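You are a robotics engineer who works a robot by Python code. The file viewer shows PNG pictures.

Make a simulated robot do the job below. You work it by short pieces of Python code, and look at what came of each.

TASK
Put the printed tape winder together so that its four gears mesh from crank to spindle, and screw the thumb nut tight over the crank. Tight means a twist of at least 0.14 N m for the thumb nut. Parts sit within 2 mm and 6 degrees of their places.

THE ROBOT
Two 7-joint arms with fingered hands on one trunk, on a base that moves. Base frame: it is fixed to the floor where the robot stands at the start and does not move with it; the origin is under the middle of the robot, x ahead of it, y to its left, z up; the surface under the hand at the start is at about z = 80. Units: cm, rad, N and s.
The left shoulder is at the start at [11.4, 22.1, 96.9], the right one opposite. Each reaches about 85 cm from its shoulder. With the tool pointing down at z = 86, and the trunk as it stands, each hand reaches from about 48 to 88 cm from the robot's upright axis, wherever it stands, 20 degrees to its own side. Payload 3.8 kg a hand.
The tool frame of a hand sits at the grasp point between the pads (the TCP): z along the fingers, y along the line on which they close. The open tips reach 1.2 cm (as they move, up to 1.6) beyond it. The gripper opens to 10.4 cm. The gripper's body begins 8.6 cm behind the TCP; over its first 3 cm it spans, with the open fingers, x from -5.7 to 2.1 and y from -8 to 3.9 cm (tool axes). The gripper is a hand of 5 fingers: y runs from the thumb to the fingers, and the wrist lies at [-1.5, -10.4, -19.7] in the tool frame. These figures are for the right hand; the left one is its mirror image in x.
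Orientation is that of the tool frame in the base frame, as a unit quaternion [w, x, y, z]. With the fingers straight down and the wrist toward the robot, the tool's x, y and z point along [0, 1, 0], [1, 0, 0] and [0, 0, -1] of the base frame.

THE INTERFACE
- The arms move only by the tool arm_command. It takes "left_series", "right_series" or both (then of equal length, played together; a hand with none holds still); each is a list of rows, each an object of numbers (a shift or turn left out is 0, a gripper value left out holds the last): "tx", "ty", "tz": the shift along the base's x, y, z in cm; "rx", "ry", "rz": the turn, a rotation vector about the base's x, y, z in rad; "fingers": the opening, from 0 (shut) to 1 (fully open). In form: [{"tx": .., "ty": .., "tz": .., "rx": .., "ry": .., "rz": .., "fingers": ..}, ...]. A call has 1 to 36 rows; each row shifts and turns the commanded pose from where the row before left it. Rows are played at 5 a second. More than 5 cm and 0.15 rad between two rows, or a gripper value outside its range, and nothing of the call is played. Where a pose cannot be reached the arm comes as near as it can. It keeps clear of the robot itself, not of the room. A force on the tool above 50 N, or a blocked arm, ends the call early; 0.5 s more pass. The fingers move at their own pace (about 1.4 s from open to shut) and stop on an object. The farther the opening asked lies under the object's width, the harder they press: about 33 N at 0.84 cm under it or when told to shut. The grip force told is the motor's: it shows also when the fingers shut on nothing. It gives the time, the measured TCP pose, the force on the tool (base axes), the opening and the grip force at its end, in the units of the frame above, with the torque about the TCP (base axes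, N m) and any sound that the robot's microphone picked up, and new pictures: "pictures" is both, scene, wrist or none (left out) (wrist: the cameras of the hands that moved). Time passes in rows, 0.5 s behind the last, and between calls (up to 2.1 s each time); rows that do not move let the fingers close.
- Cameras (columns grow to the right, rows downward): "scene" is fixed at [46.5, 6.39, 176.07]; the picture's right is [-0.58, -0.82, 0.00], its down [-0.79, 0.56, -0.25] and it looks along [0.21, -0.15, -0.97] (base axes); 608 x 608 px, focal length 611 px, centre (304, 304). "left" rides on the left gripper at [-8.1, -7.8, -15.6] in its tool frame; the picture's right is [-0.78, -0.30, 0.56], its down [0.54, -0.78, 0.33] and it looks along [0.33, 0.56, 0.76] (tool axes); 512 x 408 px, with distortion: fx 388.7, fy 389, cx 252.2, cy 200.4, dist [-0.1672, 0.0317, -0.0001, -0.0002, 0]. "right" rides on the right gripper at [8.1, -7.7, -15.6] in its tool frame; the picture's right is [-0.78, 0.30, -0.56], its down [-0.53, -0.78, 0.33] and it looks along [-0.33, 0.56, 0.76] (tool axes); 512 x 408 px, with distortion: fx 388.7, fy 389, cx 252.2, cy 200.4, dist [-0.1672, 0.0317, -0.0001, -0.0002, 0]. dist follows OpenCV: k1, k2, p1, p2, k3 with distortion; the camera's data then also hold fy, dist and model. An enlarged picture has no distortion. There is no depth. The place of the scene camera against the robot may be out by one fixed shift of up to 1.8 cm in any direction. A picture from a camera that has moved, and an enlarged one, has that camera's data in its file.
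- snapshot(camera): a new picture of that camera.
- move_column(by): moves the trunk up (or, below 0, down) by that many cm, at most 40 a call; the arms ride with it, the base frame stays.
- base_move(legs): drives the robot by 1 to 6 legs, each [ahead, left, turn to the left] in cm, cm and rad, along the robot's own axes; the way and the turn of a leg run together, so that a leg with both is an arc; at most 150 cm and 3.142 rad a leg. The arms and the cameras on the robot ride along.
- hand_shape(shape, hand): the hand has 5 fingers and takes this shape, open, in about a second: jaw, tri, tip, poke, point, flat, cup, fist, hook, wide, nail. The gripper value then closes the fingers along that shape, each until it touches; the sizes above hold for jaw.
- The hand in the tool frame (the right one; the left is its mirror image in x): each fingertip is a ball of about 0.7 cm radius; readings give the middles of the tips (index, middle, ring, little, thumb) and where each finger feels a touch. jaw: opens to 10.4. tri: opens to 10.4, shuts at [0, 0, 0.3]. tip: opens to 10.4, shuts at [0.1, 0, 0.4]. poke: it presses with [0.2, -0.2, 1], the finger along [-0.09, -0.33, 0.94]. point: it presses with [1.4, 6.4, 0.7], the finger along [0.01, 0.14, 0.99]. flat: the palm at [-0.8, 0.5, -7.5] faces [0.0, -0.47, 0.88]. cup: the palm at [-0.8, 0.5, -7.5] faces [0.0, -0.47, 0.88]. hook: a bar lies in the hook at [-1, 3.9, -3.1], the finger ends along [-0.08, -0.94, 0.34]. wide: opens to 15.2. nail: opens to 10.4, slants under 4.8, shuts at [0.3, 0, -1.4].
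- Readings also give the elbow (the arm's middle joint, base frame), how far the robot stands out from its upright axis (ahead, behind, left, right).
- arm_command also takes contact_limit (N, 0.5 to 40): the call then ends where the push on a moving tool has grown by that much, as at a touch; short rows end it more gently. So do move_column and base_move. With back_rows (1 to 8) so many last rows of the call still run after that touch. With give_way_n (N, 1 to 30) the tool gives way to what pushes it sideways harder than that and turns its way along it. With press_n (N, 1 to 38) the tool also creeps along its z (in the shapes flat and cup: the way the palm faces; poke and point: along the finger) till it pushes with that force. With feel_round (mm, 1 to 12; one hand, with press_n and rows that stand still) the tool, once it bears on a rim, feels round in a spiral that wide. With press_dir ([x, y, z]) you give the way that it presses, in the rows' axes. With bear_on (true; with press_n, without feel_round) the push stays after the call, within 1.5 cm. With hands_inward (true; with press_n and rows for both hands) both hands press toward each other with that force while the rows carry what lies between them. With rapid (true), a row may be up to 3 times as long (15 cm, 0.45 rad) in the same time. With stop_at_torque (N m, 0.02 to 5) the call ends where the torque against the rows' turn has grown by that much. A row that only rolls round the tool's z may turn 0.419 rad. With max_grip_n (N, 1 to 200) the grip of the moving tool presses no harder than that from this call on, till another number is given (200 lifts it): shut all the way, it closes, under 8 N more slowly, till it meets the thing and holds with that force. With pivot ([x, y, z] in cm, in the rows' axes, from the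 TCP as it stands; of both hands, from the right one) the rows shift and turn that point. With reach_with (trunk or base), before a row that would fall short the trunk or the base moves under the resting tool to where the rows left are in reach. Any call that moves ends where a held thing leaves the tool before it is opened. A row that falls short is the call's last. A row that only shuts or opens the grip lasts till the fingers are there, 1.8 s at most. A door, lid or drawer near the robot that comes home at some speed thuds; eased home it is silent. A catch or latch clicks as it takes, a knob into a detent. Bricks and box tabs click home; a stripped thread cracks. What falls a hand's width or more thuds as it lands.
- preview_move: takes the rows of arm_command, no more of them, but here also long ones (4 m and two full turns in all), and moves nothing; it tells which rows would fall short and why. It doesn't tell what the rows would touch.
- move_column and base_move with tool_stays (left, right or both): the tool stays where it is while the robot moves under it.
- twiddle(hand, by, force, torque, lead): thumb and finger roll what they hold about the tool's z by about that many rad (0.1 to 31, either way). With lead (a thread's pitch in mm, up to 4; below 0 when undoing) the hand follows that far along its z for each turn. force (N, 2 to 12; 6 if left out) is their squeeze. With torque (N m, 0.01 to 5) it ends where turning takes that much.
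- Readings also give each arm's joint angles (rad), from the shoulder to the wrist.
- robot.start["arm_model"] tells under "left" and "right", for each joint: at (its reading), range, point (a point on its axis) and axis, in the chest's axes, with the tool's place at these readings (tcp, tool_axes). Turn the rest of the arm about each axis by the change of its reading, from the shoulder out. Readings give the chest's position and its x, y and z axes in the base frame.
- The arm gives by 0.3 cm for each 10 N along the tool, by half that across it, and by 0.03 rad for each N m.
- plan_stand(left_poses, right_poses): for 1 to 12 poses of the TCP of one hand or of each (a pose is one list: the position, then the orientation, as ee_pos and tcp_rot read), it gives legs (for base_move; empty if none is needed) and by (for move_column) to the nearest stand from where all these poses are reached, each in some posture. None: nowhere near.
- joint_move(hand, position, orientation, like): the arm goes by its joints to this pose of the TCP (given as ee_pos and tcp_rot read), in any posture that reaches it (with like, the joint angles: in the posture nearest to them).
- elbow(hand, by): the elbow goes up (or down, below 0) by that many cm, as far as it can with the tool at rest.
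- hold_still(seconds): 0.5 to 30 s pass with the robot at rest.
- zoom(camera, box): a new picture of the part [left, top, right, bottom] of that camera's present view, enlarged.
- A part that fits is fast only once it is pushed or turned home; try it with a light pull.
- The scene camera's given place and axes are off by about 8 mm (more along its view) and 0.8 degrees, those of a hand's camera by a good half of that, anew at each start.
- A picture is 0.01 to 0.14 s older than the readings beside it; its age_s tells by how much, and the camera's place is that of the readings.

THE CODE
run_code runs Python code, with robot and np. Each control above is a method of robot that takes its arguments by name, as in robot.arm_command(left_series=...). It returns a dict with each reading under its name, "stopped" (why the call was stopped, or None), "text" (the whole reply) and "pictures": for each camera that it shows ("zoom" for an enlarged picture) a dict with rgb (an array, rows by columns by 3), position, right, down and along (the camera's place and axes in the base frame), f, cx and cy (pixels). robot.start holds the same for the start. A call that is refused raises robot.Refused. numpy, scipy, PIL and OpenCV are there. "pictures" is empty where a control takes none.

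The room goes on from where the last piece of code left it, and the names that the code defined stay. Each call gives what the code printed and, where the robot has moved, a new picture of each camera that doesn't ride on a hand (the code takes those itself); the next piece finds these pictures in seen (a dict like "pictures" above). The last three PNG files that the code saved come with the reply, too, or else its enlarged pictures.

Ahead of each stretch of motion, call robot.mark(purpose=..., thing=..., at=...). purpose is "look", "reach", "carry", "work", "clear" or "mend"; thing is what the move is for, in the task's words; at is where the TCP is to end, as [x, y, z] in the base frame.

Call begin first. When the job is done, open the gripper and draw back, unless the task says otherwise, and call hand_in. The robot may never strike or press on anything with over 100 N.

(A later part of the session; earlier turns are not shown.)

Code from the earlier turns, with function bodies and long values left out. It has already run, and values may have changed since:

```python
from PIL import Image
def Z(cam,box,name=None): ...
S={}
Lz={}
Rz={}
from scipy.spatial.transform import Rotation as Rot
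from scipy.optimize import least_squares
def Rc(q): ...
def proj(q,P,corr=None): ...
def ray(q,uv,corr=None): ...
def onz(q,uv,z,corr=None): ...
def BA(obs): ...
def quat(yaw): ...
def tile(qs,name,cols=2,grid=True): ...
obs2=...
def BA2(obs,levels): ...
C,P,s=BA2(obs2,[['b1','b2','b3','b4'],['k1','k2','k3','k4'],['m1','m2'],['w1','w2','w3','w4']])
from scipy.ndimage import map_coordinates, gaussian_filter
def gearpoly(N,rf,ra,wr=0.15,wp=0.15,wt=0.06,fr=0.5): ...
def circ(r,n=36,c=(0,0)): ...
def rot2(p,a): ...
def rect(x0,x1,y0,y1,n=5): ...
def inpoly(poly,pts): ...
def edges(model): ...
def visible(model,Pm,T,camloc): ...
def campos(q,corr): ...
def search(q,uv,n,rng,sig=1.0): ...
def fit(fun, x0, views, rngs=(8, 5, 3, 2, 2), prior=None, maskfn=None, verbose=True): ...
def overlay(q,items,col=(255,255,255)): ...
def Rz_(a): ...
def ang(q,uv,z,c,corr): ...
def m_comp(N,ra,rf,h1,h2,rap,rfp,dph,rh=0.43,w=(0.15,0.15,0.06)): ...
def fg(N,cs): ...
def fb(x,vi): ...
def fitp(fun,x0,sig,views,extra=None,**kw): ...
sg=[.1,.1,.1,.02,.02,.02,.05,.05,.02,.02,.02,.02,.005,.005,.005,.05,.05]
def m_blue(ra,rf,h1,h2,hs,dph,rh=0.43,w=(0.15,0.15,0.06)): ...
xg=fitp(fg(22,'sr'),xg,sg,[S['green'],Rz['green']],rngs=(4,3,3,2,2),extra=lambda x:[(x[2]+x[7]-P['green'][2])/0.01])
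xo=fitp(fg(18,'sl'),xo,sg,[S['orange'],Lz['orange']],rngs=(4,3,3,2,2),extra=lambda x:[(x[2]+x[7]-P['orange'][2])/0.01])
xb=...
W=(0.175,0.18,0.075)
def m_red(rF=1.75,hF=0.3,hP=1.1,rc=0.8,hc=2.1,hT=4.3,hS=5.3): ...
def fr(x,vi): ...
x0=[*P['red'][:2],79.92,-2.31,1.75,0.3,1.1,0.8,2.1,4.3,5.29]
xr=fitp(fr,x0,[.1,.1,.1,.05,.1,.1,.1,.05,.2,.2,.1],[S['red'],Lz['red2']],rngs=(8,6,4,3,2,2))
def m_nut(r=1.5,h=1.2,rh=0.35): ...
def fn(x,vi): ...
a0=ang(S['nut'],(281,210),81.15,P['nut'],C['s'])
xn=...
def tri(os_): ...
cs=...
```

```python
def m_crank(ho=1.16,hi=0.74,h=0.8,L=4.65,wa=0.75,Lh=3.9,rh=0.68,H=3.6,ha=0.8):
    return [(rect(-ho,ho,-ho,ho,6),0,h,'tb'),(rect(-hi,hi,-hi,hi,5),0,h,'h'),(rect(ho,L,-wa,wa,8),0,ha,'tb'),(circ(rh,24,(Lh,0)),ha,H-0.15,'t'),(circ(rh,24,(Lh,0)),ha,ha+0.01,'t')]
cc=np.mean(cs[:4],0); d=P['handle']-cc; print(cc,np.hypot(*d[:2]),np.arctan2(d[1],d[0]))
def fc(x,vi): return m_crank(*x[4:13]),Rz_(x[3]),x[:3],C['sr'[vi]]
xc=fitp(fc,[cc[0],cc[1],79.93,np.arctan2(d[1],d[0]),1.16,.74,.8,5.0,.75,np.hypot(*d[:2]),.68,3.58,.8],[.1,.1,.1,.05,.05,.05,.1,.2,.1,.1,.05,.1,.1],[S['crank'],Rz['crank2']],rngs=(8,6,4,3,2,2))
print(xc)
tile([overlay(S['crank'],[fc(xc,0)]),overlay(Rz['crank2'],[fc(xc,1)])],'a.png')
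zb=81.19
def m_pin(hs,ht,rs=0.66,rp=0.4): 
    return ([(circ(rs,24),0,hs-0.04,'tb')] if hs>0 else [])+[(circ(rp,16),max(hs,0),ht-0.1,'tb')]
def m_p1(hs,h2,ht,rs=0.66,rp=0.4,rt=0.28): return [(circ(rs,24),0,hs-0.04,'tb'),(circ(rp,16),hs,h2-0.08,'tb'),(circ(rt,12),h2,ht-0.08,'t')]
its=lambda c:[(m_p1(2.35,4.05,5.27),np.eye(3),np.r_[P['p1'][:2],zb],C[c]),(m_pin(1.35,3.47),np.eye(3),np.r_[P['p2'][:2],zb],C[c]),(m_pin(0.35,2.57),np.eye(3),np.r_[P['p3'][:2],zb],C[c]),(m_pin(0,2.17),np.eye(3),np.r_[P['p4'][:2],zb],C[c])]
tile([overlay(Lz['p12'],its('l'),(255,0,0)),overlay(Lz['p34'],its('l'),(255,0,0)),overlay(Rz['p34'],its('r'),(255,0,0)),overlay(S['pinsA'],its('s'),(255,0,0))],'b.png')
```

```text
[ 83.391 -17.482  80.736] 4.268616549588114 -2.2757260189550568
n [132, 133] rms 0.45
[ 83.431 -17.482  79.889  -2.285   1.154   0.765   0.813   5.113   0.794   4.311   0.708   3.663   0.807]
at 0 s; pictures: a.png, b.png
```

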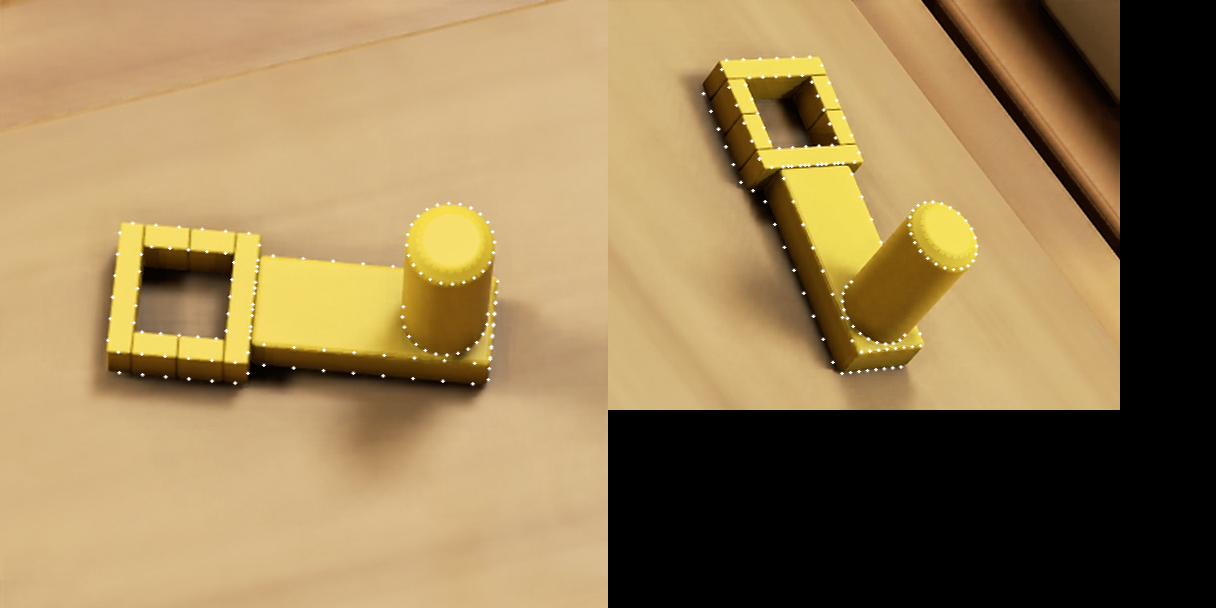

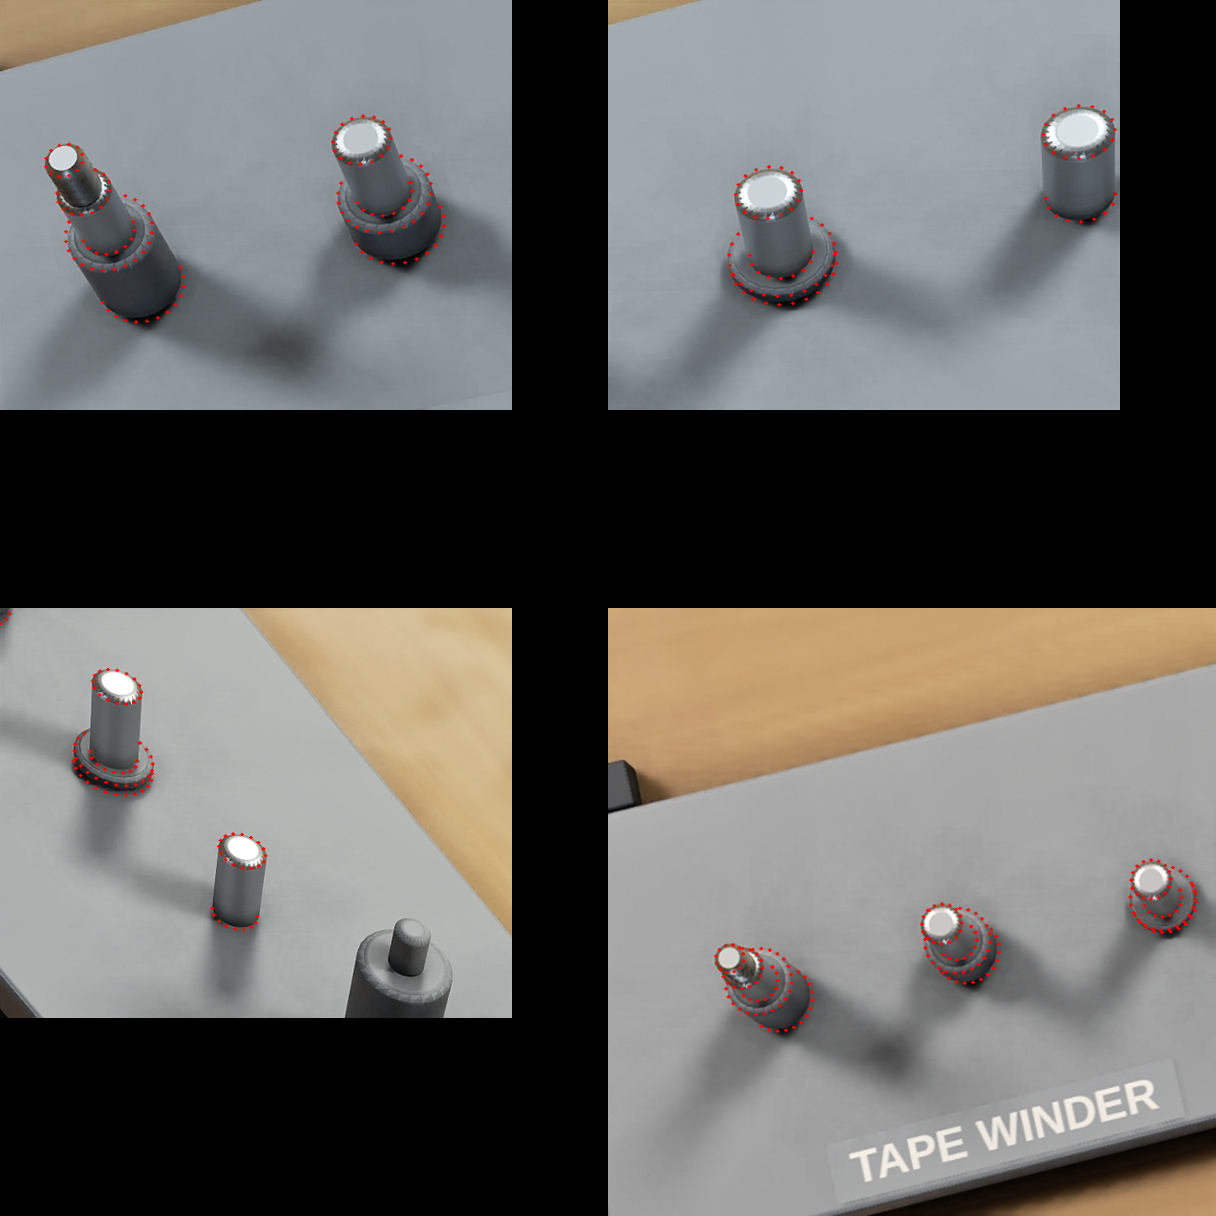

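```python
AM=robot.start['arm_model']
def fk(h,q):
    m=AM[h]; R=np.eye(3); t=np.zeros(3); pts=[]
    for i in range(7):
        a=np.array(m['axis'][i]); a/=np.linalg.norm(a); p=np.array(m['point'][i]); pts.append(R@p+t)
        Ri=Rot.from_rotvec(a*(q[i]-m['at'][i])).as_matrix(); t=t+R@(p-Ri@p); R=R@Ri
    return R@np.array(m['tcp'])+t, R@np.array(m['tool_axes']).T, pts
R0_=np.array([[0,1,0],[1,0,0],[0,0,-1.]])
def Ryaw(deg): return Rz_(np.radians(deg))@R0_
def ik(h,p,R,stand,q0=None,dz=0):
    Rs=Rz_(stand[2]); cp=Rs@np.array(robot.start['chest position'])+np.r_[stand[:2],dz]; cR=Rs@np.array(robot.start['chest axes']).T
    pl=cR.T@(np.array(p)-cp); Rl=cR.T@R; rg=np.array(AM[h]['range']); mid=rg.mean(1); hw=(rg[:,1]-rg[:,0])/2
    q0=np.clip(AM[h]['at'] if q0 is None else q0,rg[:,0]+.01,rg[:,1]-.01)
    def res(q):
        a,b,_=fk(h,q); return np.r_[a-pl,30*Rot.from_matrix(b@Rl.T).as_rotvec(),0.1*((q-mid)/hw)**3]
    s=least_squares(res,q0,bounds=(rg[:,0],rg[:,1])); return s.x,np.linalg.norm(s.fun[:6]),np.min(hw-abs(s.x-mid))
tests=[('left',[79.7,18.6,83.5],0),('left',[64.8,2.9,85],-20),('left',[64.8,2.9,90],-20),('left',[85.9,23.9,81.8],8.5),('left',[85.9,23.9,89],8.5),('left',[66.2,6.2,83.4],-15),('left',[73.6,28.7,81],6),('left',[69,13.7,86.5],0),('left',[69,13.7,91],0),
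('right',[80.1,-8.6,81.8],16),('right',[67.6,10,84.3],16),('right',[67.6,10,90],16),('right',[75.4,-25.3,81.8],-21),('right',[69,13.7,85.3],24),('right',[69,13.7,91],24),('right',[83.4,-17.5,81],-41),('right',[83.4,-17.5,88],-41)]
for st in [(10,5,0),(15,7.5,0),(14,4,0),(15,12,-0.15)]:
    print(st)
    for h,p,y in tests:
        q,e,m=ik(h,p,Ryaw(y),st); print('  ',h,p,y,'err %.2f margin %.2f'%(e,m),np.round(q,2))
```

```text
(10, 5, 0)
   left [79.7, 18.6, 83.5] 0 err 0.00 margin 0.67 [ 1.94  0.67 -1.38  1.54  1.06 -1.34  0.88]
   left [64.8, 2.9, 85] -20 err 0.00 margin 0.56 [ 2.07  0.55 -1.46  1.95  1.16 -1.38  1.1 ]
   left [64.8, 2.9, 90] -20 err 0.00 margin 0.59 [ 2.17  0.53 -1.43  1.9   1.28 -1.42  1.05]
   left [85.9, 23.9, 81.8] 8.5 err 0.00 margin 0.71 [ 1.88  0.58 -1.32  1.23  0.99 -1.29  0.8 ]
   left [85.9, 23.9, 89] 8.5 err 0.00 margin 0.63 [ 2.03  0.54 -1.34  1.16  1.08 -1.37  0.74]
   left [66.2, 6.2, 83.4] -15 err 0.00 margin 0.54 [ 2.03  0.62 -1.47  1.98  1.11 -1.38  1.12]
   left [73.6, 28.7, 81] 6 err 0.00 margin 0.65 [ 1.83  1.04 -1.32  1.87  1.04 -1.34  0.94]
   left [69, 13.7, 86.5] 0 err 0.00 margin 0.53 [ 2.12  0.75 -1.49  1.94  1.16 -1.47  1.2 ]
   left [69, 13.7, 91] 0 err 0.00 margin 0.49 [ 2.21  0.72 -1.47  1.89  1.25 -1.52  1.16]
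   right [80.1, -8.6, 81.8] 16 err 0.00 margin 0.79 [ 1.83  0.69 -1.27  1.51  1.14 -1.22  0.53]
   right [67.6, 10, 84.3] 16 err 0.00 margin 0.63 [ 2.07  0.4  -1.5   1.78  1.12 -1.38  1.14]
   right [67.6, 10, 90] 16 err 0.00 margin 0.58 [ 2.18  0.38 -1.46  1.72  1.25 -1.43  1.09]
   right [75.4, -25.3, 81.8] -21 err 0.00 margin 0.60 [ 1.88  1.06 -1.35  1.76  1.   -1.41  1.06]
   right [69, 13.7, 85.3] 24 err 0.00 margin 0.68 [ 2.05  0.3  -1.45  1.63  1.15 -1.33  0.96]
   right [69, 13.7, 91] 24 err 0.00 margin 0.63 [ 2.16  0.27 -1.41  1.57  1.27 -1.38  0.91]
   right [83.4, -17.5, 81] -41 err 0.00 margin 0.48 [ 2.01  0.57 -1.56  1.27  0.97 -1.53  1.41]
   right [83.4, -17.5, 88] -41 err 0.00 margin 0.42 [ 2.16  0.54 -1.58  1.21  1.07 -1.59  1.34]
(15, 7.5, 0)
   left [79.7, 18.6, 83.5] 0 err 0.00 margin 0.62 [ 1.98  0.72 -1.44  1.76  1.07 -1.39  1.05]
   left [64.8, 2.9, 85] -20 err 0.00 margin 0.45 [ 2.14  0.49 -1.51  2.07  1.18 -1.42  1.27]
   left [64.8, 2.9, 90] -20 err 0.00 margin 0.50 [ 2.23  0.48 -1.45  2.01  1.31 -1.46  1.22]
   left [85.9, 23.9, 81.8] 8.5 err 0.00 margin 0.65 [ 1.92  0.68 -1.4   1.51  1.   -1.35  0.99]
   left [85.9, 23.9, 89] 8.5 err 0.00 margin 0.58 [ 2.07  0.65 -1.41  1.44  1.12 -1.43  0.93]
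   left [66.2, 6.2, 83.4] -15 err 0.00 margin 0.41 [ 2.1   0.58 -1.53  2.1   1.13 -1.43  1.3 ]
   left [73.6, 28.7, 81] 6 err 0.00 margin 0.44 [ 1.86  1.1  -1.36  2.08  1.03 -1.4   1.09]
   left [69, 13.7, 86.5] 0 err 0.00 margin 0.42 [ 2.19  0.73 -1.53  2.09  1.2  -1.52  1.37]
   left [69, 13.7, 91] 0 err 0.00 margin 0.44 [ 2.28  0.71 -1.49  2.04  1.3  -1.56  1.32]
   right [80.1, -8.6, 81.8] 16 err 0.00 margin 0.76 [ 1.81  0.88 -1.27  1.76  1.16 -1.24  0.61]
   right [67.6, 10, 84.3] 16 err 0.00 margin 0.50 [ 2.11  0.52 -1.51  2.02  1.15 -1.42  1.25]
   right [67.6, 10, 90] 16 err 0.00 margin 0.54 [ 2.22  0.51 -1.46  1.96  1.29 -1.46  1.2 ]
   right [75.4, -25.3, 81.8] -21 err 0.00 margin 0.56 [ 1.81  1.25 -1.28  1.95  1.03 -1.41  1.06]
   right [69, 13.7, 85.3] 24 err 0.00 margin 0.63 [ 2.08  0.42 -1.47  1.88  1.17 -1.36  1.09]
   right [69, 13.7, 91] 24 err 0.00 margin 0.59 [ 2.19  0.4  -1.42  1.82  1.3  -1.41  1.03]
   right [83.4, -17.5, 81] -41 err 0.00 margin 0.44 [ 2.04  0.77 -1.59  1.56  1.   -1.57  1.49]
   right [83.4, -17.5, 88] -41 err 0.00 margin 0.37 [ 2.2   0.74 -1.61  1.51  1.1  -1.63  1.42]
(14, 4, 0)
   left [79.7, 18.6, 83.5] 0 err 0.00 margin 0.64 [ 1.95  0.79 -1.4   1.74  1.08 -1.36  0.96]
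   left [64.8, 2.9, 85] -20 err 0.00 margin 0.40 [ 2.1   0.61 -1.48  2.11  1.18 -1.41  1.19]
   left [64.8, 2.9, 90] -20 err 0.00 margin 0.46 [ 2.2   0.59 -1.42  2.05  1.31 -1.45  1.14]
   left [85.9, 23.9, 81.8] 8.5 err 0.00 margin 0.68 [ 1.89  0.73 -1.35  1.47  1.01 -1.33  0.9 ]
   left [85.9, 23.9, 89] 8.5 err 0.00 margin 0.60 [ 2.05  0.7  -1.37  1.4   1.12 -1.41  0.84]
   left [66.2, 6.2, 83.4] -15 err 0.00 margin 0.38 [ 2.06  0.7  -1.49  2.14  1.13 -1.41  1.21]
   left [73.6, 28.7, 81] 6 err 0.00 margin 0.48 [ 1.8   1.17 -1.29  2.03  1.05 -1.35  0.98]
   left [69, 13.7, 86.5] 0 err 0.00 margin 0.41 [ 2.14  0.83 -1.49  2.11  1.18 -1.51  1.27]
   left [69, 13.7, 91] 0 err 0.00 margin 0.45 [ 2.24  0.81 -1.46  2.05  1.29 -1.55  1.23]
   right [80.1, -8.6, 81.8] 16 err 0.00 margin 0.76 [ 1.84  0.77 -1.3   1.7   1.13 -1.25  0.66]
   right [67.6, 10, 84.3] 16 err 0.00 margin 0.59 [ 2.12  0.4  -1.53  1.9   1.14 -1.41  1.27]
   right [67.6, 10, 90] 16 err 0.00 margin 0.55 [ 2.23  0.38 -1.47  1.84  1.27 -1.46  1.21]
   right [75.4, -25.3, 81.8] -21 err 0.00 margin 0.56 [ 1.88  1.15 -1.36  1.94  1.01 -1.45  1.14]
   right [69, 13.7, 85.3] 24 err 0.00 margin 0.65 [ 2.09  0.3  -1.48  1.76  1.16 -1.36  1.09]
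   right [69, 13.7, 91] 24 err 0.00 margin 0.60 [ 2.19  0.28 -1.43  1.69  1.28 -1.4   1.03]
   right [83.4, -17.5, 81] -41 err 0.00 margin 0.43 [ 2.07  0.66 -1.63  1.49  1.02 -1.57  1.53]
   right [83.4, -17.5, 88] -41 err 0.00 margin 0.37 [ 2.22  0.64 -1.64  1.44  1.13 -1.63  1.46]
(15, 12, -0.15)
   left [79.7, 18.6, 83.5] 0 err 0.00 margin 0.56 [ 2.01  0.86 -1.46  1.87  1.06 -1.45  1.16]
   left [64.8, 2.9, 85] -20 err 0.00 margin 0.42 [ 2.17  0.55 -1.54  2.1   1.18 -1.47  1.38]
   left [64.8, 2.9, 90] -20 err 0.00 margin 0.47 [ 2.27  0.54 -1.48  2.04  1.31 -1.51  1.32]
   left [85.9, 23.9, 81.8] 8.5 err 0.00 margin 0.60 [ 1.93  0.85 -1.42  1.64  1.   -1.41  1.1 ]
   left [85.9, 23.9, 89] 8.5 err 0.00 margin 0.52 [ 2.1   0.81 -1.44  1.58  1.11 -1.49  1.04]
   left [66.2, 6.2, 83.4] -15 err 0.00 margin 0.37 [ 2.14  0.64 -1.56  2.14  1.13 -1.48  1.41]
   left [73.6, 28.7, 81] 6 err 0.00 margin 0.32 [ 1.84  1.25 -1.33  2.19  1.02 -1.46  1.2 ]
   left [69, 13.7, 86.5] 0 err 0.00 margin 0.36 [ 2.23  0.81 -1.56  2.16  1.21 -1.59  1.48]
   left [69, 13.7, 91] 0 err 0.00 margin 0.38 [ 2.32  0.79 -1.52  2.1   1.31 -1.63  1.43]
   right [80.1, -8.6, 81.8] 16 err 0.00 margin 0.80 [ 1.82  0.7  -1.26  1.59  1.2  -1.21  0.46]
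   right [67.6, 10, 84.3] 16 err 0.00 margin 0.56 [ 2.07  0.45 -1.48  1.96  1.15 -1.36  1.13]
   right [67.6, 10, 90] 16 err 0.00 margin 0.60 [ 2.18  0.43 -1.43  1.9   1.29 -1.41  1.07]
   right [75.4, -25.3, 81.8] -21 err 0.00 margin 0.65 [ 1.85  1.05 -1.32  1.78  1.04 -1.35  0.95]
   right [69, 13.7, 85.3] 24 err 0.00 margin 0.69 [ 2.05  0.34 -1.44  1.82  1.19 -1.32  0.96]
   right [69, 13.7, 91] 24 err 0.00 margin 0.64 [ 2.16  0.32 -1.39  1.76  1.31 -1.37  0.91]
   right [83.4, -17.5, 81] -41 err 0.00 margin 0.51 [ 2.01  0.59 -1.55  1.38  0.98 -1.5   1.37]
   right [83.4, -17.5, 88] -41 err 0.00 margin 0.45 [ 2.15  0.56 -1.57  1.32  1.09 -1.56  1.3 ]
at 0 s; pictures: none, as the robot has not moved
```

```python
robot.mark(purpose='reach',thing='red spindle gear',at=[64.5,30,113.4])
r=robot.base_move(legs=[[10,7,0]]); print(r['text'])
r=robot.hand_shape(shape='tip',hand='left'); print(r['text'])
ST=r
L1=robot.snapshot(camera='left')['pictures']['left']
R1=robot.snapshot(camera='right')['pictures']['right']
Image.fromarray(np.hstack([L1['rgb'],R1['rgb']])).save('c.png')
```

```text
clock: 2.2
left_ee_pos: [64.23, 29.93, 113.57]
left_tcp_rot: [0.002, 0.706, 0.708, 0.002]
left_wrist_force: [0.6, -0.8, -0.2]
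left_ft_torque: [0.03, -0.03, -0.04]
left_gripper_width: 10.35
left_grip_force: 0.0
left_shape: jaw
left_fingertips: [[-0.65, 5.84, 0.28], [1.14, 5.92, 0.4], [2.83, 6.08, 0.0], [4.37, 5.7, -1.89], [0.09, -5.88, 0.24]]
left_joint angles: [2.337, 0.717, -0.951, 1.515, 1.325, -2.009, 0.675]
left_elbow: [42.67, 46.55, 107.26]
right_ee_pos: [52.09, -14.79, 114.43]
right_tcp_rot: [0.002, 0.708, 0.706, 0.0]
right_wrist_force: [0.0, -0.8, -0.5]
right_ft_torque: [-0.01, 0.0, 0.0]
right_gripper_width: 10.37
right_grip_force: 0.0
right_shape: jaw
right_fingertips: [[0.6, 5.79, 0.31], [-1.16, 5.92, 0.43], [-2.86, 5.92, 0.04], [-4.27, 5.71, -1.87], [-0.03, -5.83, 0.18]]
right_joint angles: [2.66, 1.025, -1.173, 1.843, 1.747, -1.995, 0.873]
right_elbow: [33.77, -38.47, 109.13]
trunk travel left (down, up): [-7.5, 38.1]
robot x, y, heading: [9.85, 7.08, 0.0]
stands out: [61.9, 37.9, 48.9, 51.6]
chest position: [16.89, 8.36, 98.58]
chest axes: [[0.9325, -0.005, -0.3611], [0.0001, 0.9999, -0.0134], [0.3611, 0.0125, 0.9324]]
clock: 3.1
left_ee_pos: [64.21, 29.95, 113.56]
left_tcp_rot: [0.002, 0.706, 0.708, 0.002]
left_wrist_force: [0.2, -0.5, 0.6]
left_ft_torque: [0.0, 0.03, -0.02]
left_gripper_width: 9.75
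left_grip_force: 0.1
left_shape: tip
left_fingertips: [[0.01, 5.85, 0.21], [0.94, -0.2, -4.27], [2.5, -0.81, -5.08], [3.59, -0.91, -5.46], [0.09, -5.88, 0.24]]
left_joint angles: [2.337, 0.717, -0.951, 1.517, 1.325, -2.011, 0.677]
left_elbow: [42.67, 46.55, 107.26]
right_ee_pos: [52.06, -14.7, 114.35]
right_tcp_rot: [0.001, 0.708, 0.706, 0.0]
right_wrist_force: [-0.3, 0.0, 0.3]
right_ft_torque: [-0.01, -0.01, -0.01]
right_gripper_width: 10.37
right_grip_force: 0.0
right_shape: jaw
right_fingertips: [[0.6, 5.79, 0.31], [-1.16, 5.92, 0.43], [-2.86, 5.92, 0.04], [-4.27, 5.71, -1.87], [-0.03, -5.83, 0.18]]
right_joint angles: [2.66, 1.028, -1.173, 1.847, 1.747, -1.995, 0.873]
right_elbow: [33.8, -38.88, 109.28]
trunk travel left (down, up): [-7.5, 38.1]
robot x, y, heading: [9.85, 7.07, 0.0]
stands out: [61.0, 37.9, 48.9, 51.6]
chest position: [16.92, 8.38, 98.58]
chest axes: [[0.9324, -0.005, -0.3615], [0.0001, 0.9999, -0.0137], [0.3615, 0.0127, 0.9323]]
at 4 s; pictures: scene, c.png
```

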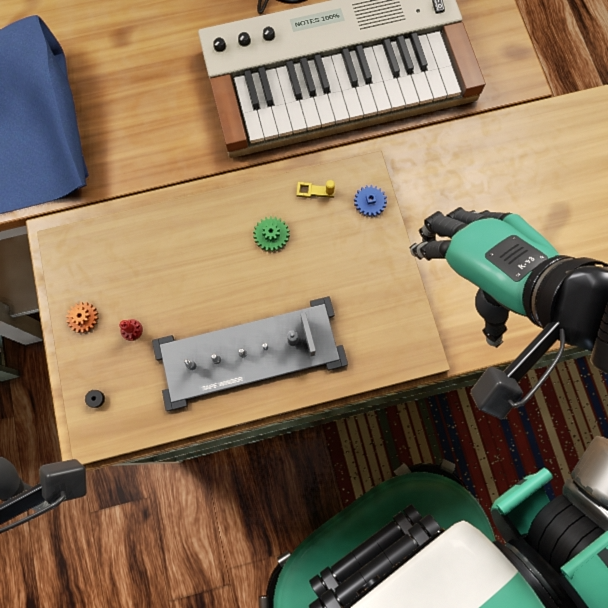

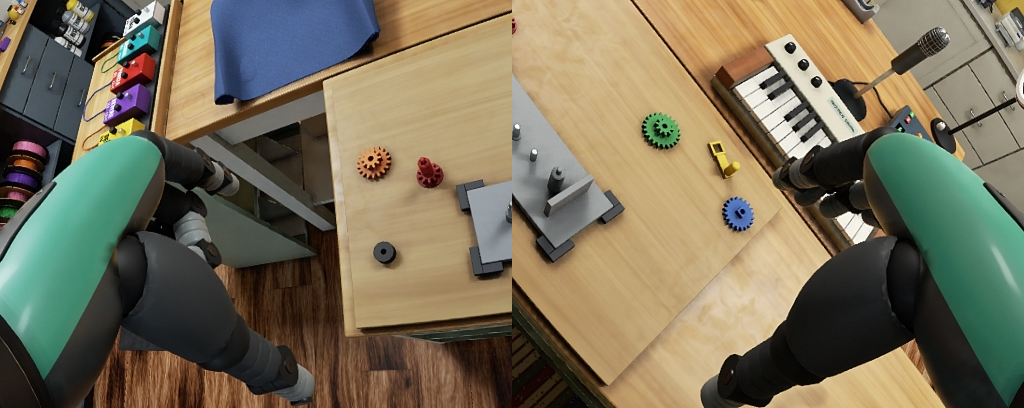

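```python
CK={'scene':'s','left':'l','right':'r'}
def snap(cam): return robot.snapshot(camera=cam)['pictures'][cam]
def zoomat(cam,full,p,rad,minpx=0):
    c=C[CK[cam]]; uv=proj(full,p,c)[0]; d=(np.array(p)-full['position'])@full['along']; h=max(rad*full['f']/d,minpx)
    H,Wd=full['rgb'].shape[:2]; a=1.25 if cam!='scene' else 1
    if not(0<uv[0]<Wd and 0<uv[1]<H): return None
    hx=min(h*a,Wd/2); hy=min(h,H/2); u=np.clip(uv[0],hx,Wd-hx); v=np.clip(uv[1],hy,H-hy)
    q=Z(cam,[round(u-hx),round(v-hy),round(u+hx),round(v+hy)]); q['cam']=CK[cam]; return q
W=(0.175,0.18,0.075)
row=np.arctan2(*(P['p1']-P['p4'])[1::-1]); print(np.degrees(row))
def m_board():
    D=[3.85+4.1+3.6,4.1+3.6,3.6,0]
    m=[]
    sh=lambda mm,d:[(p+np.array([d,0]),a,b,k) for p,a,b,k in mm]
    top=lambda r,h:[(circ(r,12),h-0.01,h,'t')]
    m+=sh([(circ(.63,24),0,2.25,'n'),(circ(.39,16),2.25,3.95,'n'),(circ(.28,12),3.95,5.17,'t')],D[0])
    m+=sh([(circ(.63,24),0,1.25,'n'),(circ(.39,16),1.25,3.35,'t')],D[1])
    m+=sh([(circ(.63,24),0,.35,'n'),(circ(.39,16),.35,2.45,'t')],D[2])
    m+=sh([(circ(.39,16),0,2.05,'t')],D[3])
    return m
MOD={'green':m_comp(22,3.0,2.51,0.8,1.8,1.478,0.982,-0.085,w=W),'orange':m_comp(18,2.5,2.01,0.8,1.8,1.478,0.982,1.572,w=W),'blue':m_blue(2.75,2.26,0.8,1.65,0.682,0.321,0.44,w=W),
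 'red':m_red(1.735,0.29,1.25,0.75,2.22,4.26,5.28),'nut':m_nut(1.345,1.3,0.37),'crank':m_crank(1.15,0.76,0.8,5.09,0.79,4.29,0.7,3.64,0.8)}
POSE={'green':xg[:4].copy(),'orange':xo[:4].copy(),'blue':xb[:4].copy(),'red':xr[:4].copy(),'nut':xn[:4].copy(),'crank':xc[:4].copy()}
def measure(q,model,pose,corr,rngs=(8,5,3,2,2),sig=(.3,.3,.01,.05),maskfn=None):
    # fit x,y,(z),yaw in one view; return edge correspondences
    f=lambda x,vi:(model,Rz_(x[3]),x[:3],corr)
    x=fitp(f,pose,sig,[q],rngs=rngs,verbose=False,maskfn=maskfn)
    return x,corresp(q,model,Rz_(x[3]),x[:3],corr,maskfn)
def corresp(q,model,R,t,corr,maskfn=None,rng=2):
    Pm,T,I=edges(model); vis=visible(model,Pm,T,R.T@(campos(q,corr)-t))
    uv=proj(q,Pm@R.T+t,corr); u2=proj(q,(Pm+0.01*T)@R.T+t,corr); tt=u2-uv; tt/=np.linalg.norm(tt,axis=1)[:,None]; n=np.c_[tt[:,1],-tt[:,0]]
    off,ok=search(q,uv,n,rng); ok&=vis
    if maskfn is not None: ok&=maskfn(q,uv+n*off[:,None],n)
    return Pm[ok],n[ok],(uv+n*off[:,None])[ok]
EO=[]  # edge observations: cam, view id, q, object, corr
def addobs(c,vid,q,name,show=None,**kw):
    x,co=measure(q,MOD[name],POSE[name],C[c],**kw); EO.append((c,vid,q,name,co)); print(c,vid,name,len(co[0]),x-POSE[name])
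    if show is not None: show.append(overlay(q,[(MOD[name],Rz_(x[3]),x[:3],C[c])]))
for n in POSE: addobs('s','s',S[n],n)
addobs('l','l0',Lz['orange'],'orange');addobs('l','l0',Lz['red2'],'red');addobs('l','l0',Lz['nut'],'nut')
addobs('r','r0',Rz['green'],'green');addobs('r','r0',Rz['blue'],'blue');addobs('r','r0',Rz['crank2'],'crank')
sh=[]
RAD={'green':4,'orange':3.5,'blue':3.8,'red':3.5,'nut':3,'crank':4.5}
def ctr(n): return POSE[n][:3]+({'red':[0,0,2.3],'crank':[2*np.cos(POSE[n][3]),2*np.sin(POSE[n][3]),1.2]}.get(n,[0,0,.8]))
for n in ['orange','red','nut']: addobs('l','l1',zoomat('left',L1,ctr(n),RAD[n]),n,sh,rngs=(12,8,5,3,2,2))
for n in ['green','blue','crank']: addobs('r','r1',zoomat('right',R1,ctr(n),RAD[n]),n,sh,rngs=(12,8,5,3,2,2))
tile([a[:410] for a in sh],'a.png',3)
```

```text
69.12560990068667
s s green 265 [ 0.005 -0.006  0.005  0.003]
s s orange 233 [ 0.002  0.002  0.003 -0.002]
s s blue 220 [-0.001 -0.002  0.003  0.002]
s s red 189 [-0.002 -0.009  0.001 -0.001]
s s nut 66 [ 0.013  0.001  0.    -0.006]
s s crank 133 [-0.005 -0.005  0.002 -0.002]
l l0 orange 220 [0.02  0.02  0.004 0.001]
l l0 red 188 [-0.002  0.008  0.003  0.002]
l l0 nut 70 [ 0.015 -0.008  0.001  0.002]
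r r0 green 242 [ 0.025 -0.027  0.005 -0.002]
r r0 blue 207 [-0.005 -0.037  0.005 -0.001]
r r0 crank 131 [ 0.022 -0.025  0.003 -0.004]
l l1 orange 224 [-0.193  0.     0.002 -0.002]
l l1 red 189 [-0.19   0.025 -0.001 -0.001]
l l1 nut 67 [-0.133 -0.026  0.     0.002]
r r1 green 107 [-0.151  0.031  0.    -0.003]
r r1 blue 93 [ 0.032 -0.021 -0.     0.001]
r r1 crank 73 [ 0.214 -0.082  0.001 -0.017]
at 12 s; pictures: a.png
```

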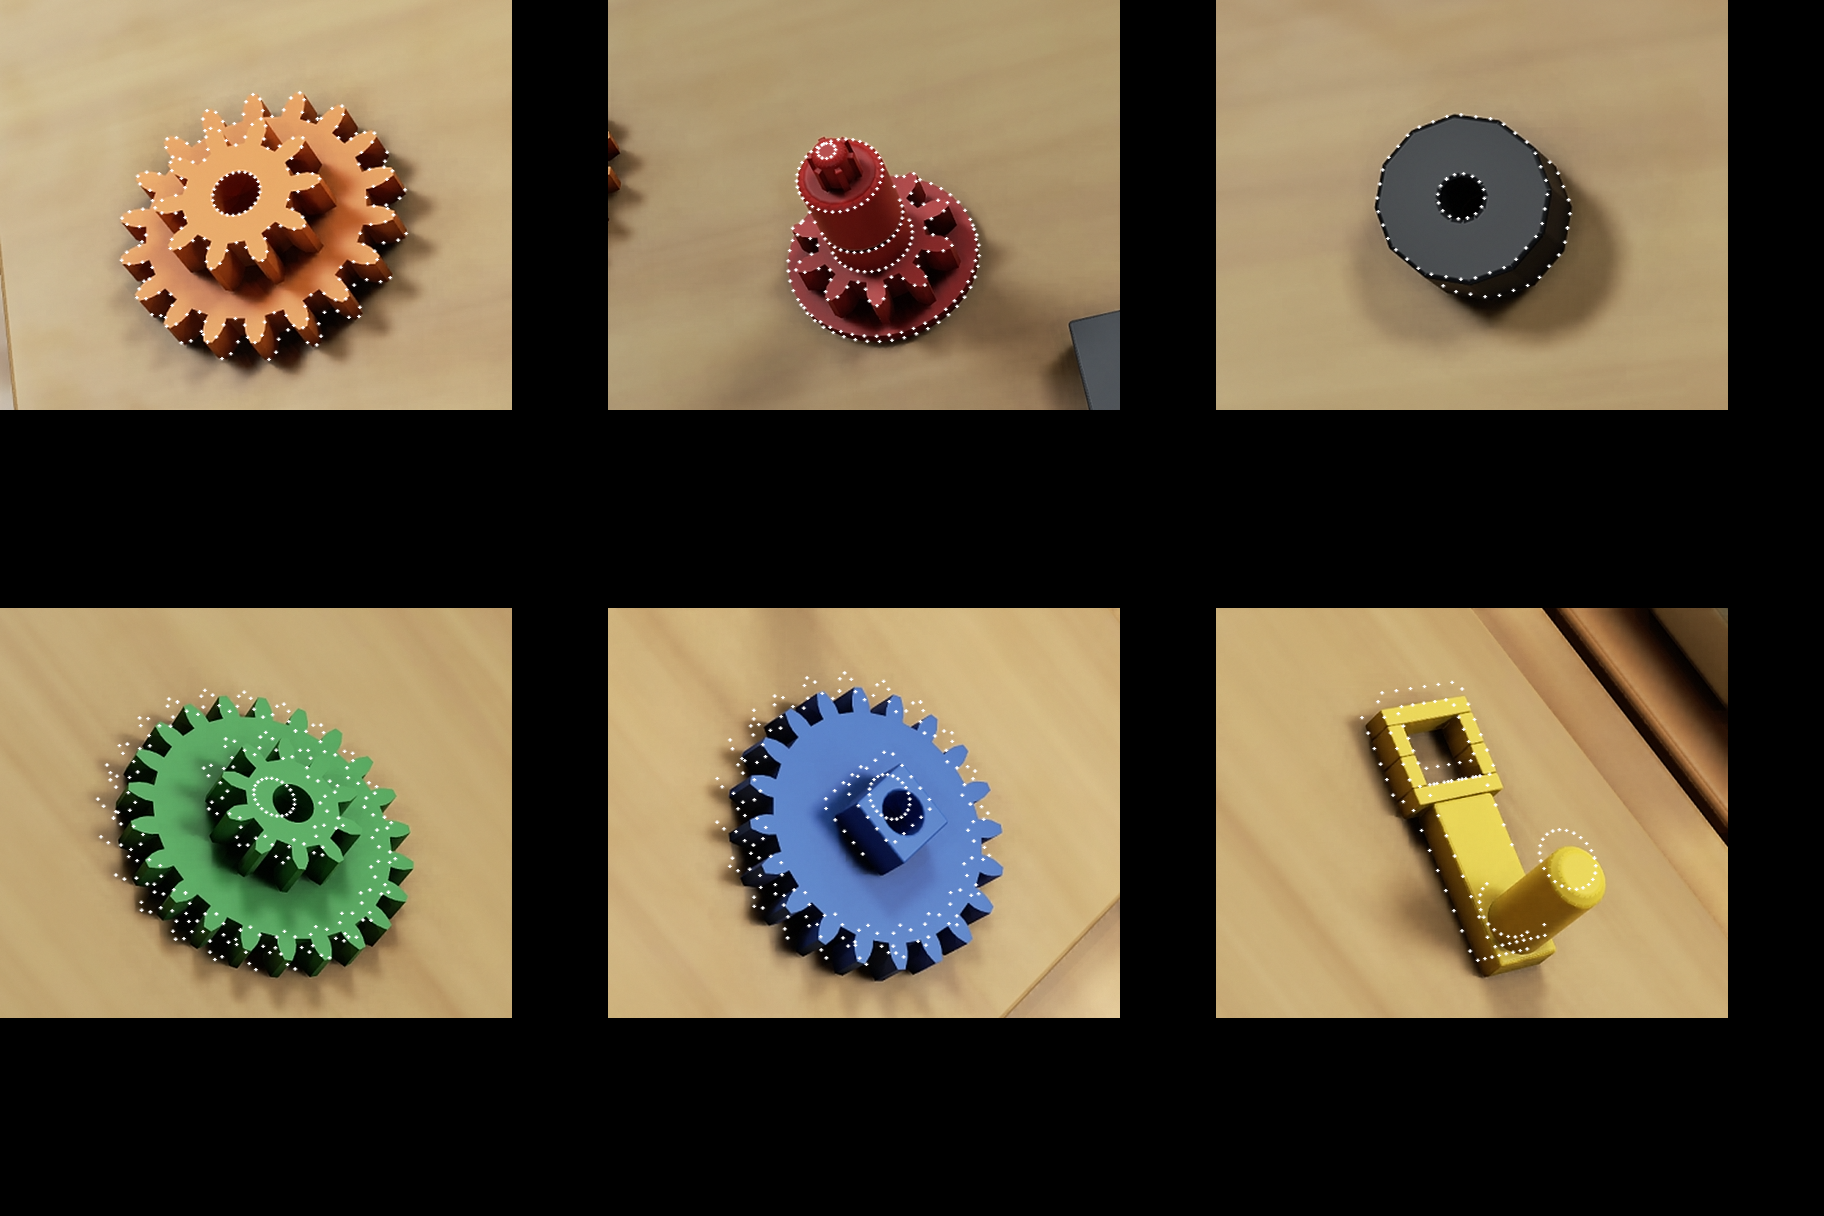

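```python
def coarse(q,model,R,t,corr,rng=40,maskimg=None):
    Pm,T,I=edges(model); vis=visible(model,Pm,T,R.T@(campos(q,corr)-t)); Pm,T=Pm[vis],T[vis]
    uv=proj(q,Pm@R.T+t,corr); u2=proj(q,(Pm+0.01*T)@R.T+t,corr); tt=u2-uv; tt/=np.linalg.norm(tt,axis=1)[:,None]; n=np.c_[tt[:,1],-tt[:,0]]
    im=gaussian_filter(np.sqrt(q['rgb'].astype(float)*255),(1.5,1.5,0)); gy,gx=np.gradient(im,axis=(0,1))
    if maskimg is not None: gx=gx*maskimg[...,None]; gy=gy*maskimg[...,None]
    H,Wd=im.shape[:2]; best=(-1,0,0); ui=np.round(uv-0.5).astype(int)
    for dy in range(-rng,rng+1,2):
        for dx in range(-rng,rng+1,2):
            x=np.clip(ui[:,0]+dx,0,Wd-1); y=np.clip(ui[:,1]+dy,0,H-1)
            g=np.linalg.norm(gx[y,x]*n[:,:1]+gy[y,x]*n[:,1:],axis=1); sc=np.minimum(g,15).sum()
            if sc>best[0]: best=(sc,dx,dy)
    p=t+R@np.array([0,0,0.8]); u=proj(q,p,corr)[0]
    return onz(q,u+best[1:],p[2],corr)-p
def addobs(c,vid,q,name,show=None,crs=40,pose=None,store=True,**kw):
    x0=(POSE[name] if pose is None else np.array(pose,float)).copy(); xi=x0.copy()
    if crs: x0[:3]+=coarse(q,MOD[name],Rz_(x0[3]),x0[:3],C[c],crs)
    kw.setdefault('rngs',(5,3,2,2))
    x,co=measure(q,MOD[name],x0,C[c],**kw)
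    if store: EO.append((c,vid,q,name,co))
    print(c,vid,name,len(co[0]),x,'d',x-xi)
    if show is not None: show.append(overlay(q,[(MOD[name],Rz_(x[3]),x[:3],C[c])]))
    return x
old=EO[-3:]; EO=EO[:-3]; sh=[]
for c,vid,q,n,co in old: addobs(c,vid,q,n,sh)
tile([a[:410] for a in sh],'a.png',3)
PO=[(c,{'s':'s','l':'l0','r':'r0'}[c],q,n,uv) for c,q,n,uv in obs2 if n not in POSE and n!='handle']
VC={}
EXTRA=[]
def joint(verbose=True,sv=(0.03,0.001),odo=0.15):
    global C,P,VC,ZT,ODO
    pn=sorted(set(o[3] for o in PO)); on=sorted(set(o[3] for o in EO)); vids=sorted(set([o[1] for o in PO]+[o[1] for o in EO])-{'s'})
    def un(x):
        Cc={'s':x[:6],'l':x[6:12],'r':x[12:18]}; k=18; zt=x[k]; od=x[k+1:k+4]; k+=4
        Pp=dict(zip(pn,x[k:k+3*len(pn)].reshape(-1,3))); k+=3*len(pn)
        Po={n:np.array([a[0],a[1],zt,a[2]]) for n,a in zip(on,x[k:k+3*len(on)].reshape(-1,3))}; k+=3*len(on)
        V=dict(zip(vids,x[k:].reshape(-1,6))); V['s']=np.zeros(6)
        return Cc,zt,od,Pp,Po,V
    def res(x):
        Cc,zt,od,Pp,Po,V=un(x); r=[]
        def wo(p,vid): return (p-[10,7,0])@Rz_(od[2]).T+[10+od[0],7+od[1],0] if vid in('l0','r0') else p
        for c,vid,q,n,uv in PO: r.append(proj(q,wo(Pp[n],vid),Cc[c]+V[vid])[0]-uv)
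        for c,vid,q,n,(Pm,nn,tg) in EO:
            e=np.sum((proj(q,wo(Pm@Rz_(Po[n][3]).T+Po[n][:3],vid),Cc[c]+V[vid])-tg)*nn,1); r.append(e/np.sqrt(len(e)/10))
        for g in [['b1','b2','b3','b4'],['k1','k2','k3','k4'],['w1','w2','w3','w4']]:
            z=np.array([Pp[n][2] for n in g]); r.append((z-z.mean())/0.01)
        r+=[Cc['s'][:3]/1.2,Cc['s'][3:]/0.01,od/[odo,odo,odo*0.015]]
        for c in 'lr': r+=[Cc[c][:3]/0.28,Cc[c][3:]/0.005]
        for v in vids: r+=[V[v][:3]/sv[0],V[v][3:]/sv[1]]
        for f in EXTRA: r.append(np.atleast_1d(f(Cc,zt,Pp,Po)))
        return np.concatenate(r)
    x0=np.r_[C['s'],C['l'],C['r'],POSE['green'][2],0,0,0,np.ravel([P[n] for n in pn]),np.ravel([POSE[n][[0,1,3]] for n in on]),np.zeros(6*len(vids))]
    s=least_squares(res,x0,x_scale='jac'); Cc,zt,od,Pp,Po,V=un(s.x)
    C.update(Cc); P.update(Pp); POSE.update(Po); VC=V; ZT=zt; ODO=od
    if verbose:
        sd=np.sqrt(np.diag(np.linalg.inv(s.jac.T@s.jac)))
        print('cost',s.cost,'zt',zt,sd[18],'odo',od)
        for i,c in enumerate('slr'): print(c,C[c][:3],C[c][3:]*1000,'sd',sd[6*i:6*i+3],sd[6*i+3:6*i+6]*1000)
        for n in ['p1','p2','p3','p4','b1']: print(n,P[n])
        for n in on: print(n,POSE[n])
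        for v in vids: print(v,V[v][:3],V[v][3:]*1000)
joint()
```

```text
r r1 green 248 [80.1   -8.918 79.983 -0.579] d [-0.02  -0.336  0.006 -0.005]
r r1 blue 207 [ 75.298 -25.68   79.928  -0.692] d [-0.109 -0.375  0.005 -0.003]
r r1 crank 125 [ 83.377 -17.86   79.892  -2.29 ] d [-0.054 -0.378  0.003 -0.005]
cost 53.16015827213698 zt 80.10027991511993 0.20898185237362804 odo [ 0.031 -0.036  0.002]
s [-0.851  0.256  1.691] [-6.577 -8.14   3.484] sd [0.259 0.258 0.207] [1.988 2.046 3.125]
l [-0.284 -0.003 -0.382] [0.649 1.824 0.912] sd [0.205 0.208 0.202] [2.391 2.043 2.695]
r [-0.079  0.107  0.359] [-1.697  0.125 -2.987] sd [0.208 0.206 0.202] [2.421 2.08  2.6  ]
p1 [68.811 13.577 86.63 ]
p2 [67.447  9.961 84.79 ]
p3 [66.005  6.117 83.826]
p4 [64.683  2.759 83.441]
b1 [74.643 15.882 81.325]
blue [ 75.173 -25.332  80.1    -0.689]
crank [ 83.16  -17.525  80.1    -2.289]
green [79.918 -8.674 80.1   -0.575]
nut [73.41  28.473 80.1   -0.423]
orange [85.703 23.668 80.1   -0.483]
red [79.498 18.408 80.1   -2.346]
l0 [-0.001  0.019  0.024] [-1.177 -0.259  0.94 ]
l1 [-0.002 -0.019 -0.028] [ 1.203  0.332 -0.903]
r0 [ 0.02   0.006 -0.003] [-0.469  1.205  0.138]
r1 [-0.021 -0.005  0.007] [ 0.401 -1.2   -0.257]
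at 12 s; pictures: a.png
```

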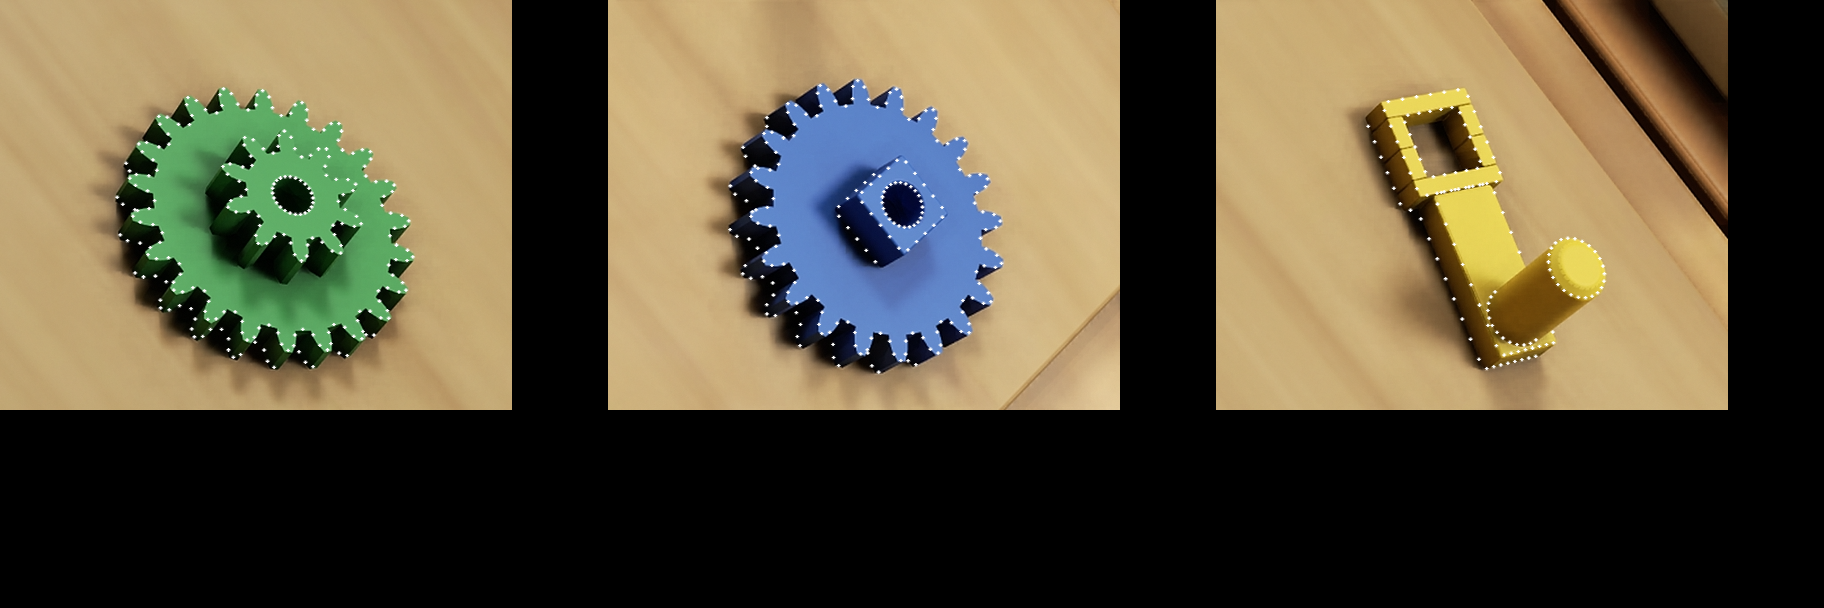

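```python
def Rq(q): return Rot.from_quat([q[1],q[2],q[3],q[0]]).as_matrix()
def pose(h): return np.array(ST[h+'_ee_pos'],float),Rq(ST[h+'_tcp_rot'])
def yawof(R): M=R@R0_.T; return np.degrees(np.arctan2(M[1,0],M[0,0]))
def tiltof(R): return np.degrees(Rot.from_matrix(R@Ryaw(yawof(R)).T).as_rotvec()[:2])
FING={'left':1.0,'right':1.0}
def path_rows(h,pts,R1=None,f=None,vmax=4.0,wmax=0.12,n=None,fspan=(0,0.8),rspan=(0,1),start=None,f0=None):
    p0,Ra=pose(h) if start is None else start
    cp=np.vstack([p0]+[np.array(p,float) for p in pts])
    u=np.linspace(0,1,400); from math import comb
    k=len(cp)-1; B=sum(comb(k,i)*((1-u)**(k-i)*u**i)[:,None]*cp[i] for i in range(k+1))  # Bezier
    sl=np.r_[0,np.cumsum(np.linalg.norm(np.diff(B,axis=0),axis=1))]; L=sl[-1]
    rv=Rot.from_matrix((Ra if R1 is None else R1)@Ra.T).as_rotvec()
    if n is None: n=int(max(2,np.ceil(1.5*L/vmax),np.ceil(1.5*np.linalg.norm(rv)/wmax/(rspan[1]-rspan[0]))))
    sm=lambda t:(lambda t:3*t*t-2*t**3)(np.clip(t,0,1))
    t=np.arange(n+1)/n; s_=sm(t)
    Pp=np.stack([np.interp(s_*L,sl,B[:,i]) for i in range(3)],1) if L>1e-6 else np.tile(p0,(n+1,1))
    sr=sm((t-rspan[0])/(rspan[1]-rspan[0])); rows=[]; fa=FING[h] if f0 is None else f0
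    for i in range(n):
        d=Pp[i+1]-Pp[i]; w=rv*(sr[i+1]-sr[i]); r=dict(tx=d[0],ty=d[1],tz=d[2],rx=w[0],ry=w[1],rz=w[2])
        if f is not None: r['fingers']=fa+(f-fa)*np.clip((t[i+1]-fspan[0])/(fspan[1]-fspan[0]),0,1)
        rows.append({k:float(v) for k,v in r.items()})
    return rows
def show(h):
    p,R=pose(h); print(h,'pos',p,'yaw %.2f'%yawof(R),'tilt',tiltof(R),'F',ST[h+'_wrist_force'],'T',ST[h+'_ft_torque'],'w',ST[h+'_gripper_width'],'grip',ST[h+'_grip_force'],'tips',ST[h+'_fingertips'][0],ST[h+'_fingertips'][4],'stopped',ST['stopped'])
    base=('clock','left_','right_','trunk','robot x','stands','chest')
    for l in ST['text'].split('\n'):
        if not l.startswith(base) or 'touch' in l or 'mean' in l: print('   ',l)
def cmd(h,rows,**kw):
    global ST
    ST=robot.arm_command(**{h+'_series':rows},**kw)
    for r in rows:
        if 'fingers' in r: FING[h]=r['fingers']
    show(h); return ST
tgt=[POSE['red'][0],POSE['red'][1],88.3]
robot.mark(purpose='reach',thing='red spindle gear',at=[tgt[0],tgt[1],83.7])
rows=path_rows('left',[[tgt[0],tgt[1],100],tgt],Ryaw(0),f=0.31)
print(len(rows)); print(robot.preview_move(left_series=rows)['text'])
cmd('left',rows)
L2=snap('left'); Image.fromarray(L2['rgb']).save('a.png')
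```

```text
13
every row is in reach
left fingertips at the last pose, as now bent (base frame): [[85.5, 18.3, 87.9], [79.4, 19.2, 92.8], [79.1, 20.8, 93.6], [78.9, 21.9, 94.2], [73.7, 18.3, 87.9]]
left pos [79.49 18.47 88.17] yaw -0.00 tilt [ 0.162 -0.162] F [0.5, 0.1, 1.0] T [0.02, 0.01, 0.0] w 3.11 grip 0.1 tips [0.05, 2.26, 0.39] [-0.05, -2.31, 0.36] stopped None
    left joints allow a turn about the tool's z of: [1.571, -1.571]
at 16 s; pictures: scene, a.png
```

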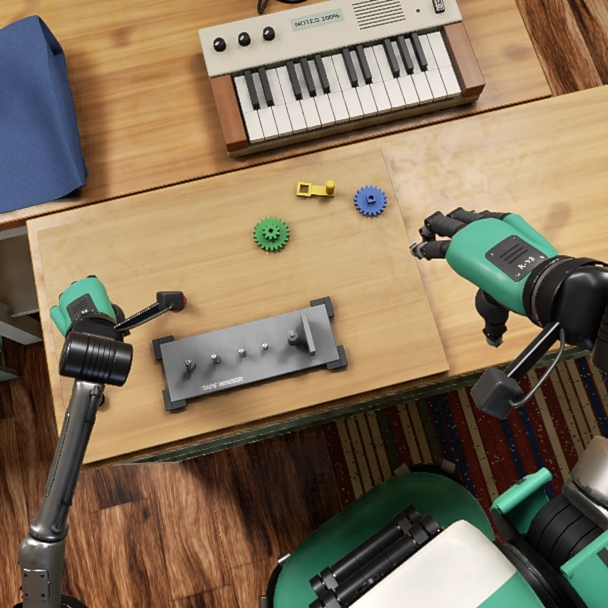

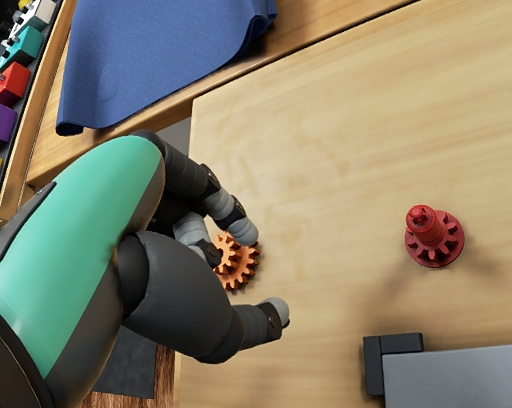

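```python
pt=onz(L2,(419,211),ZT+5.28,C['l']); print(pt, onz(L2,(435,238),ZT+0.29,C['l']))
old_red=POSE['red'].copy()
q=zoomat('left',L2,[pt[0],pt[1],ZT+2.3],3.5); Image.fromarray(q['rgb']).save('a.png'); qred=q
S2=snap('scene')
qs=zoomat('scene',S2,[pt[0],pt[1],ZT+2.3],6); Image.fromarray(qs['rgb']).save('b.png')
sh=[]
for n in ['green','blue','crank']: addobs('s','s',zoomat('scene',S2,ctr(n),4.7),n,sh,store=False)
L2b=snap('left'); print(np.abs(L2b['rgb'].astype(int)-L2['rgb']).mean())
qb=Z('left',[350,320,512,408],'c.png')
```

```text
[79.22  10.242 85.38 ] [79.2   10.332 80.39 ]
s s green 266 [79.912 -8.673 80.104 -0.573] d [-0.006  0.001  0.004  0.001]
s s blue 220 [ 75.173 -25.329  80.102  -0.688] d [0.    0.003 0.001 0.001]
s s crank 134 [ 83.163 -17.526  80.101  -2.288] d [ 0.002 -0.001  0.001  0.001]
11.768575431474673
at 16 s; pictures: a.png, b.png, c.png
```

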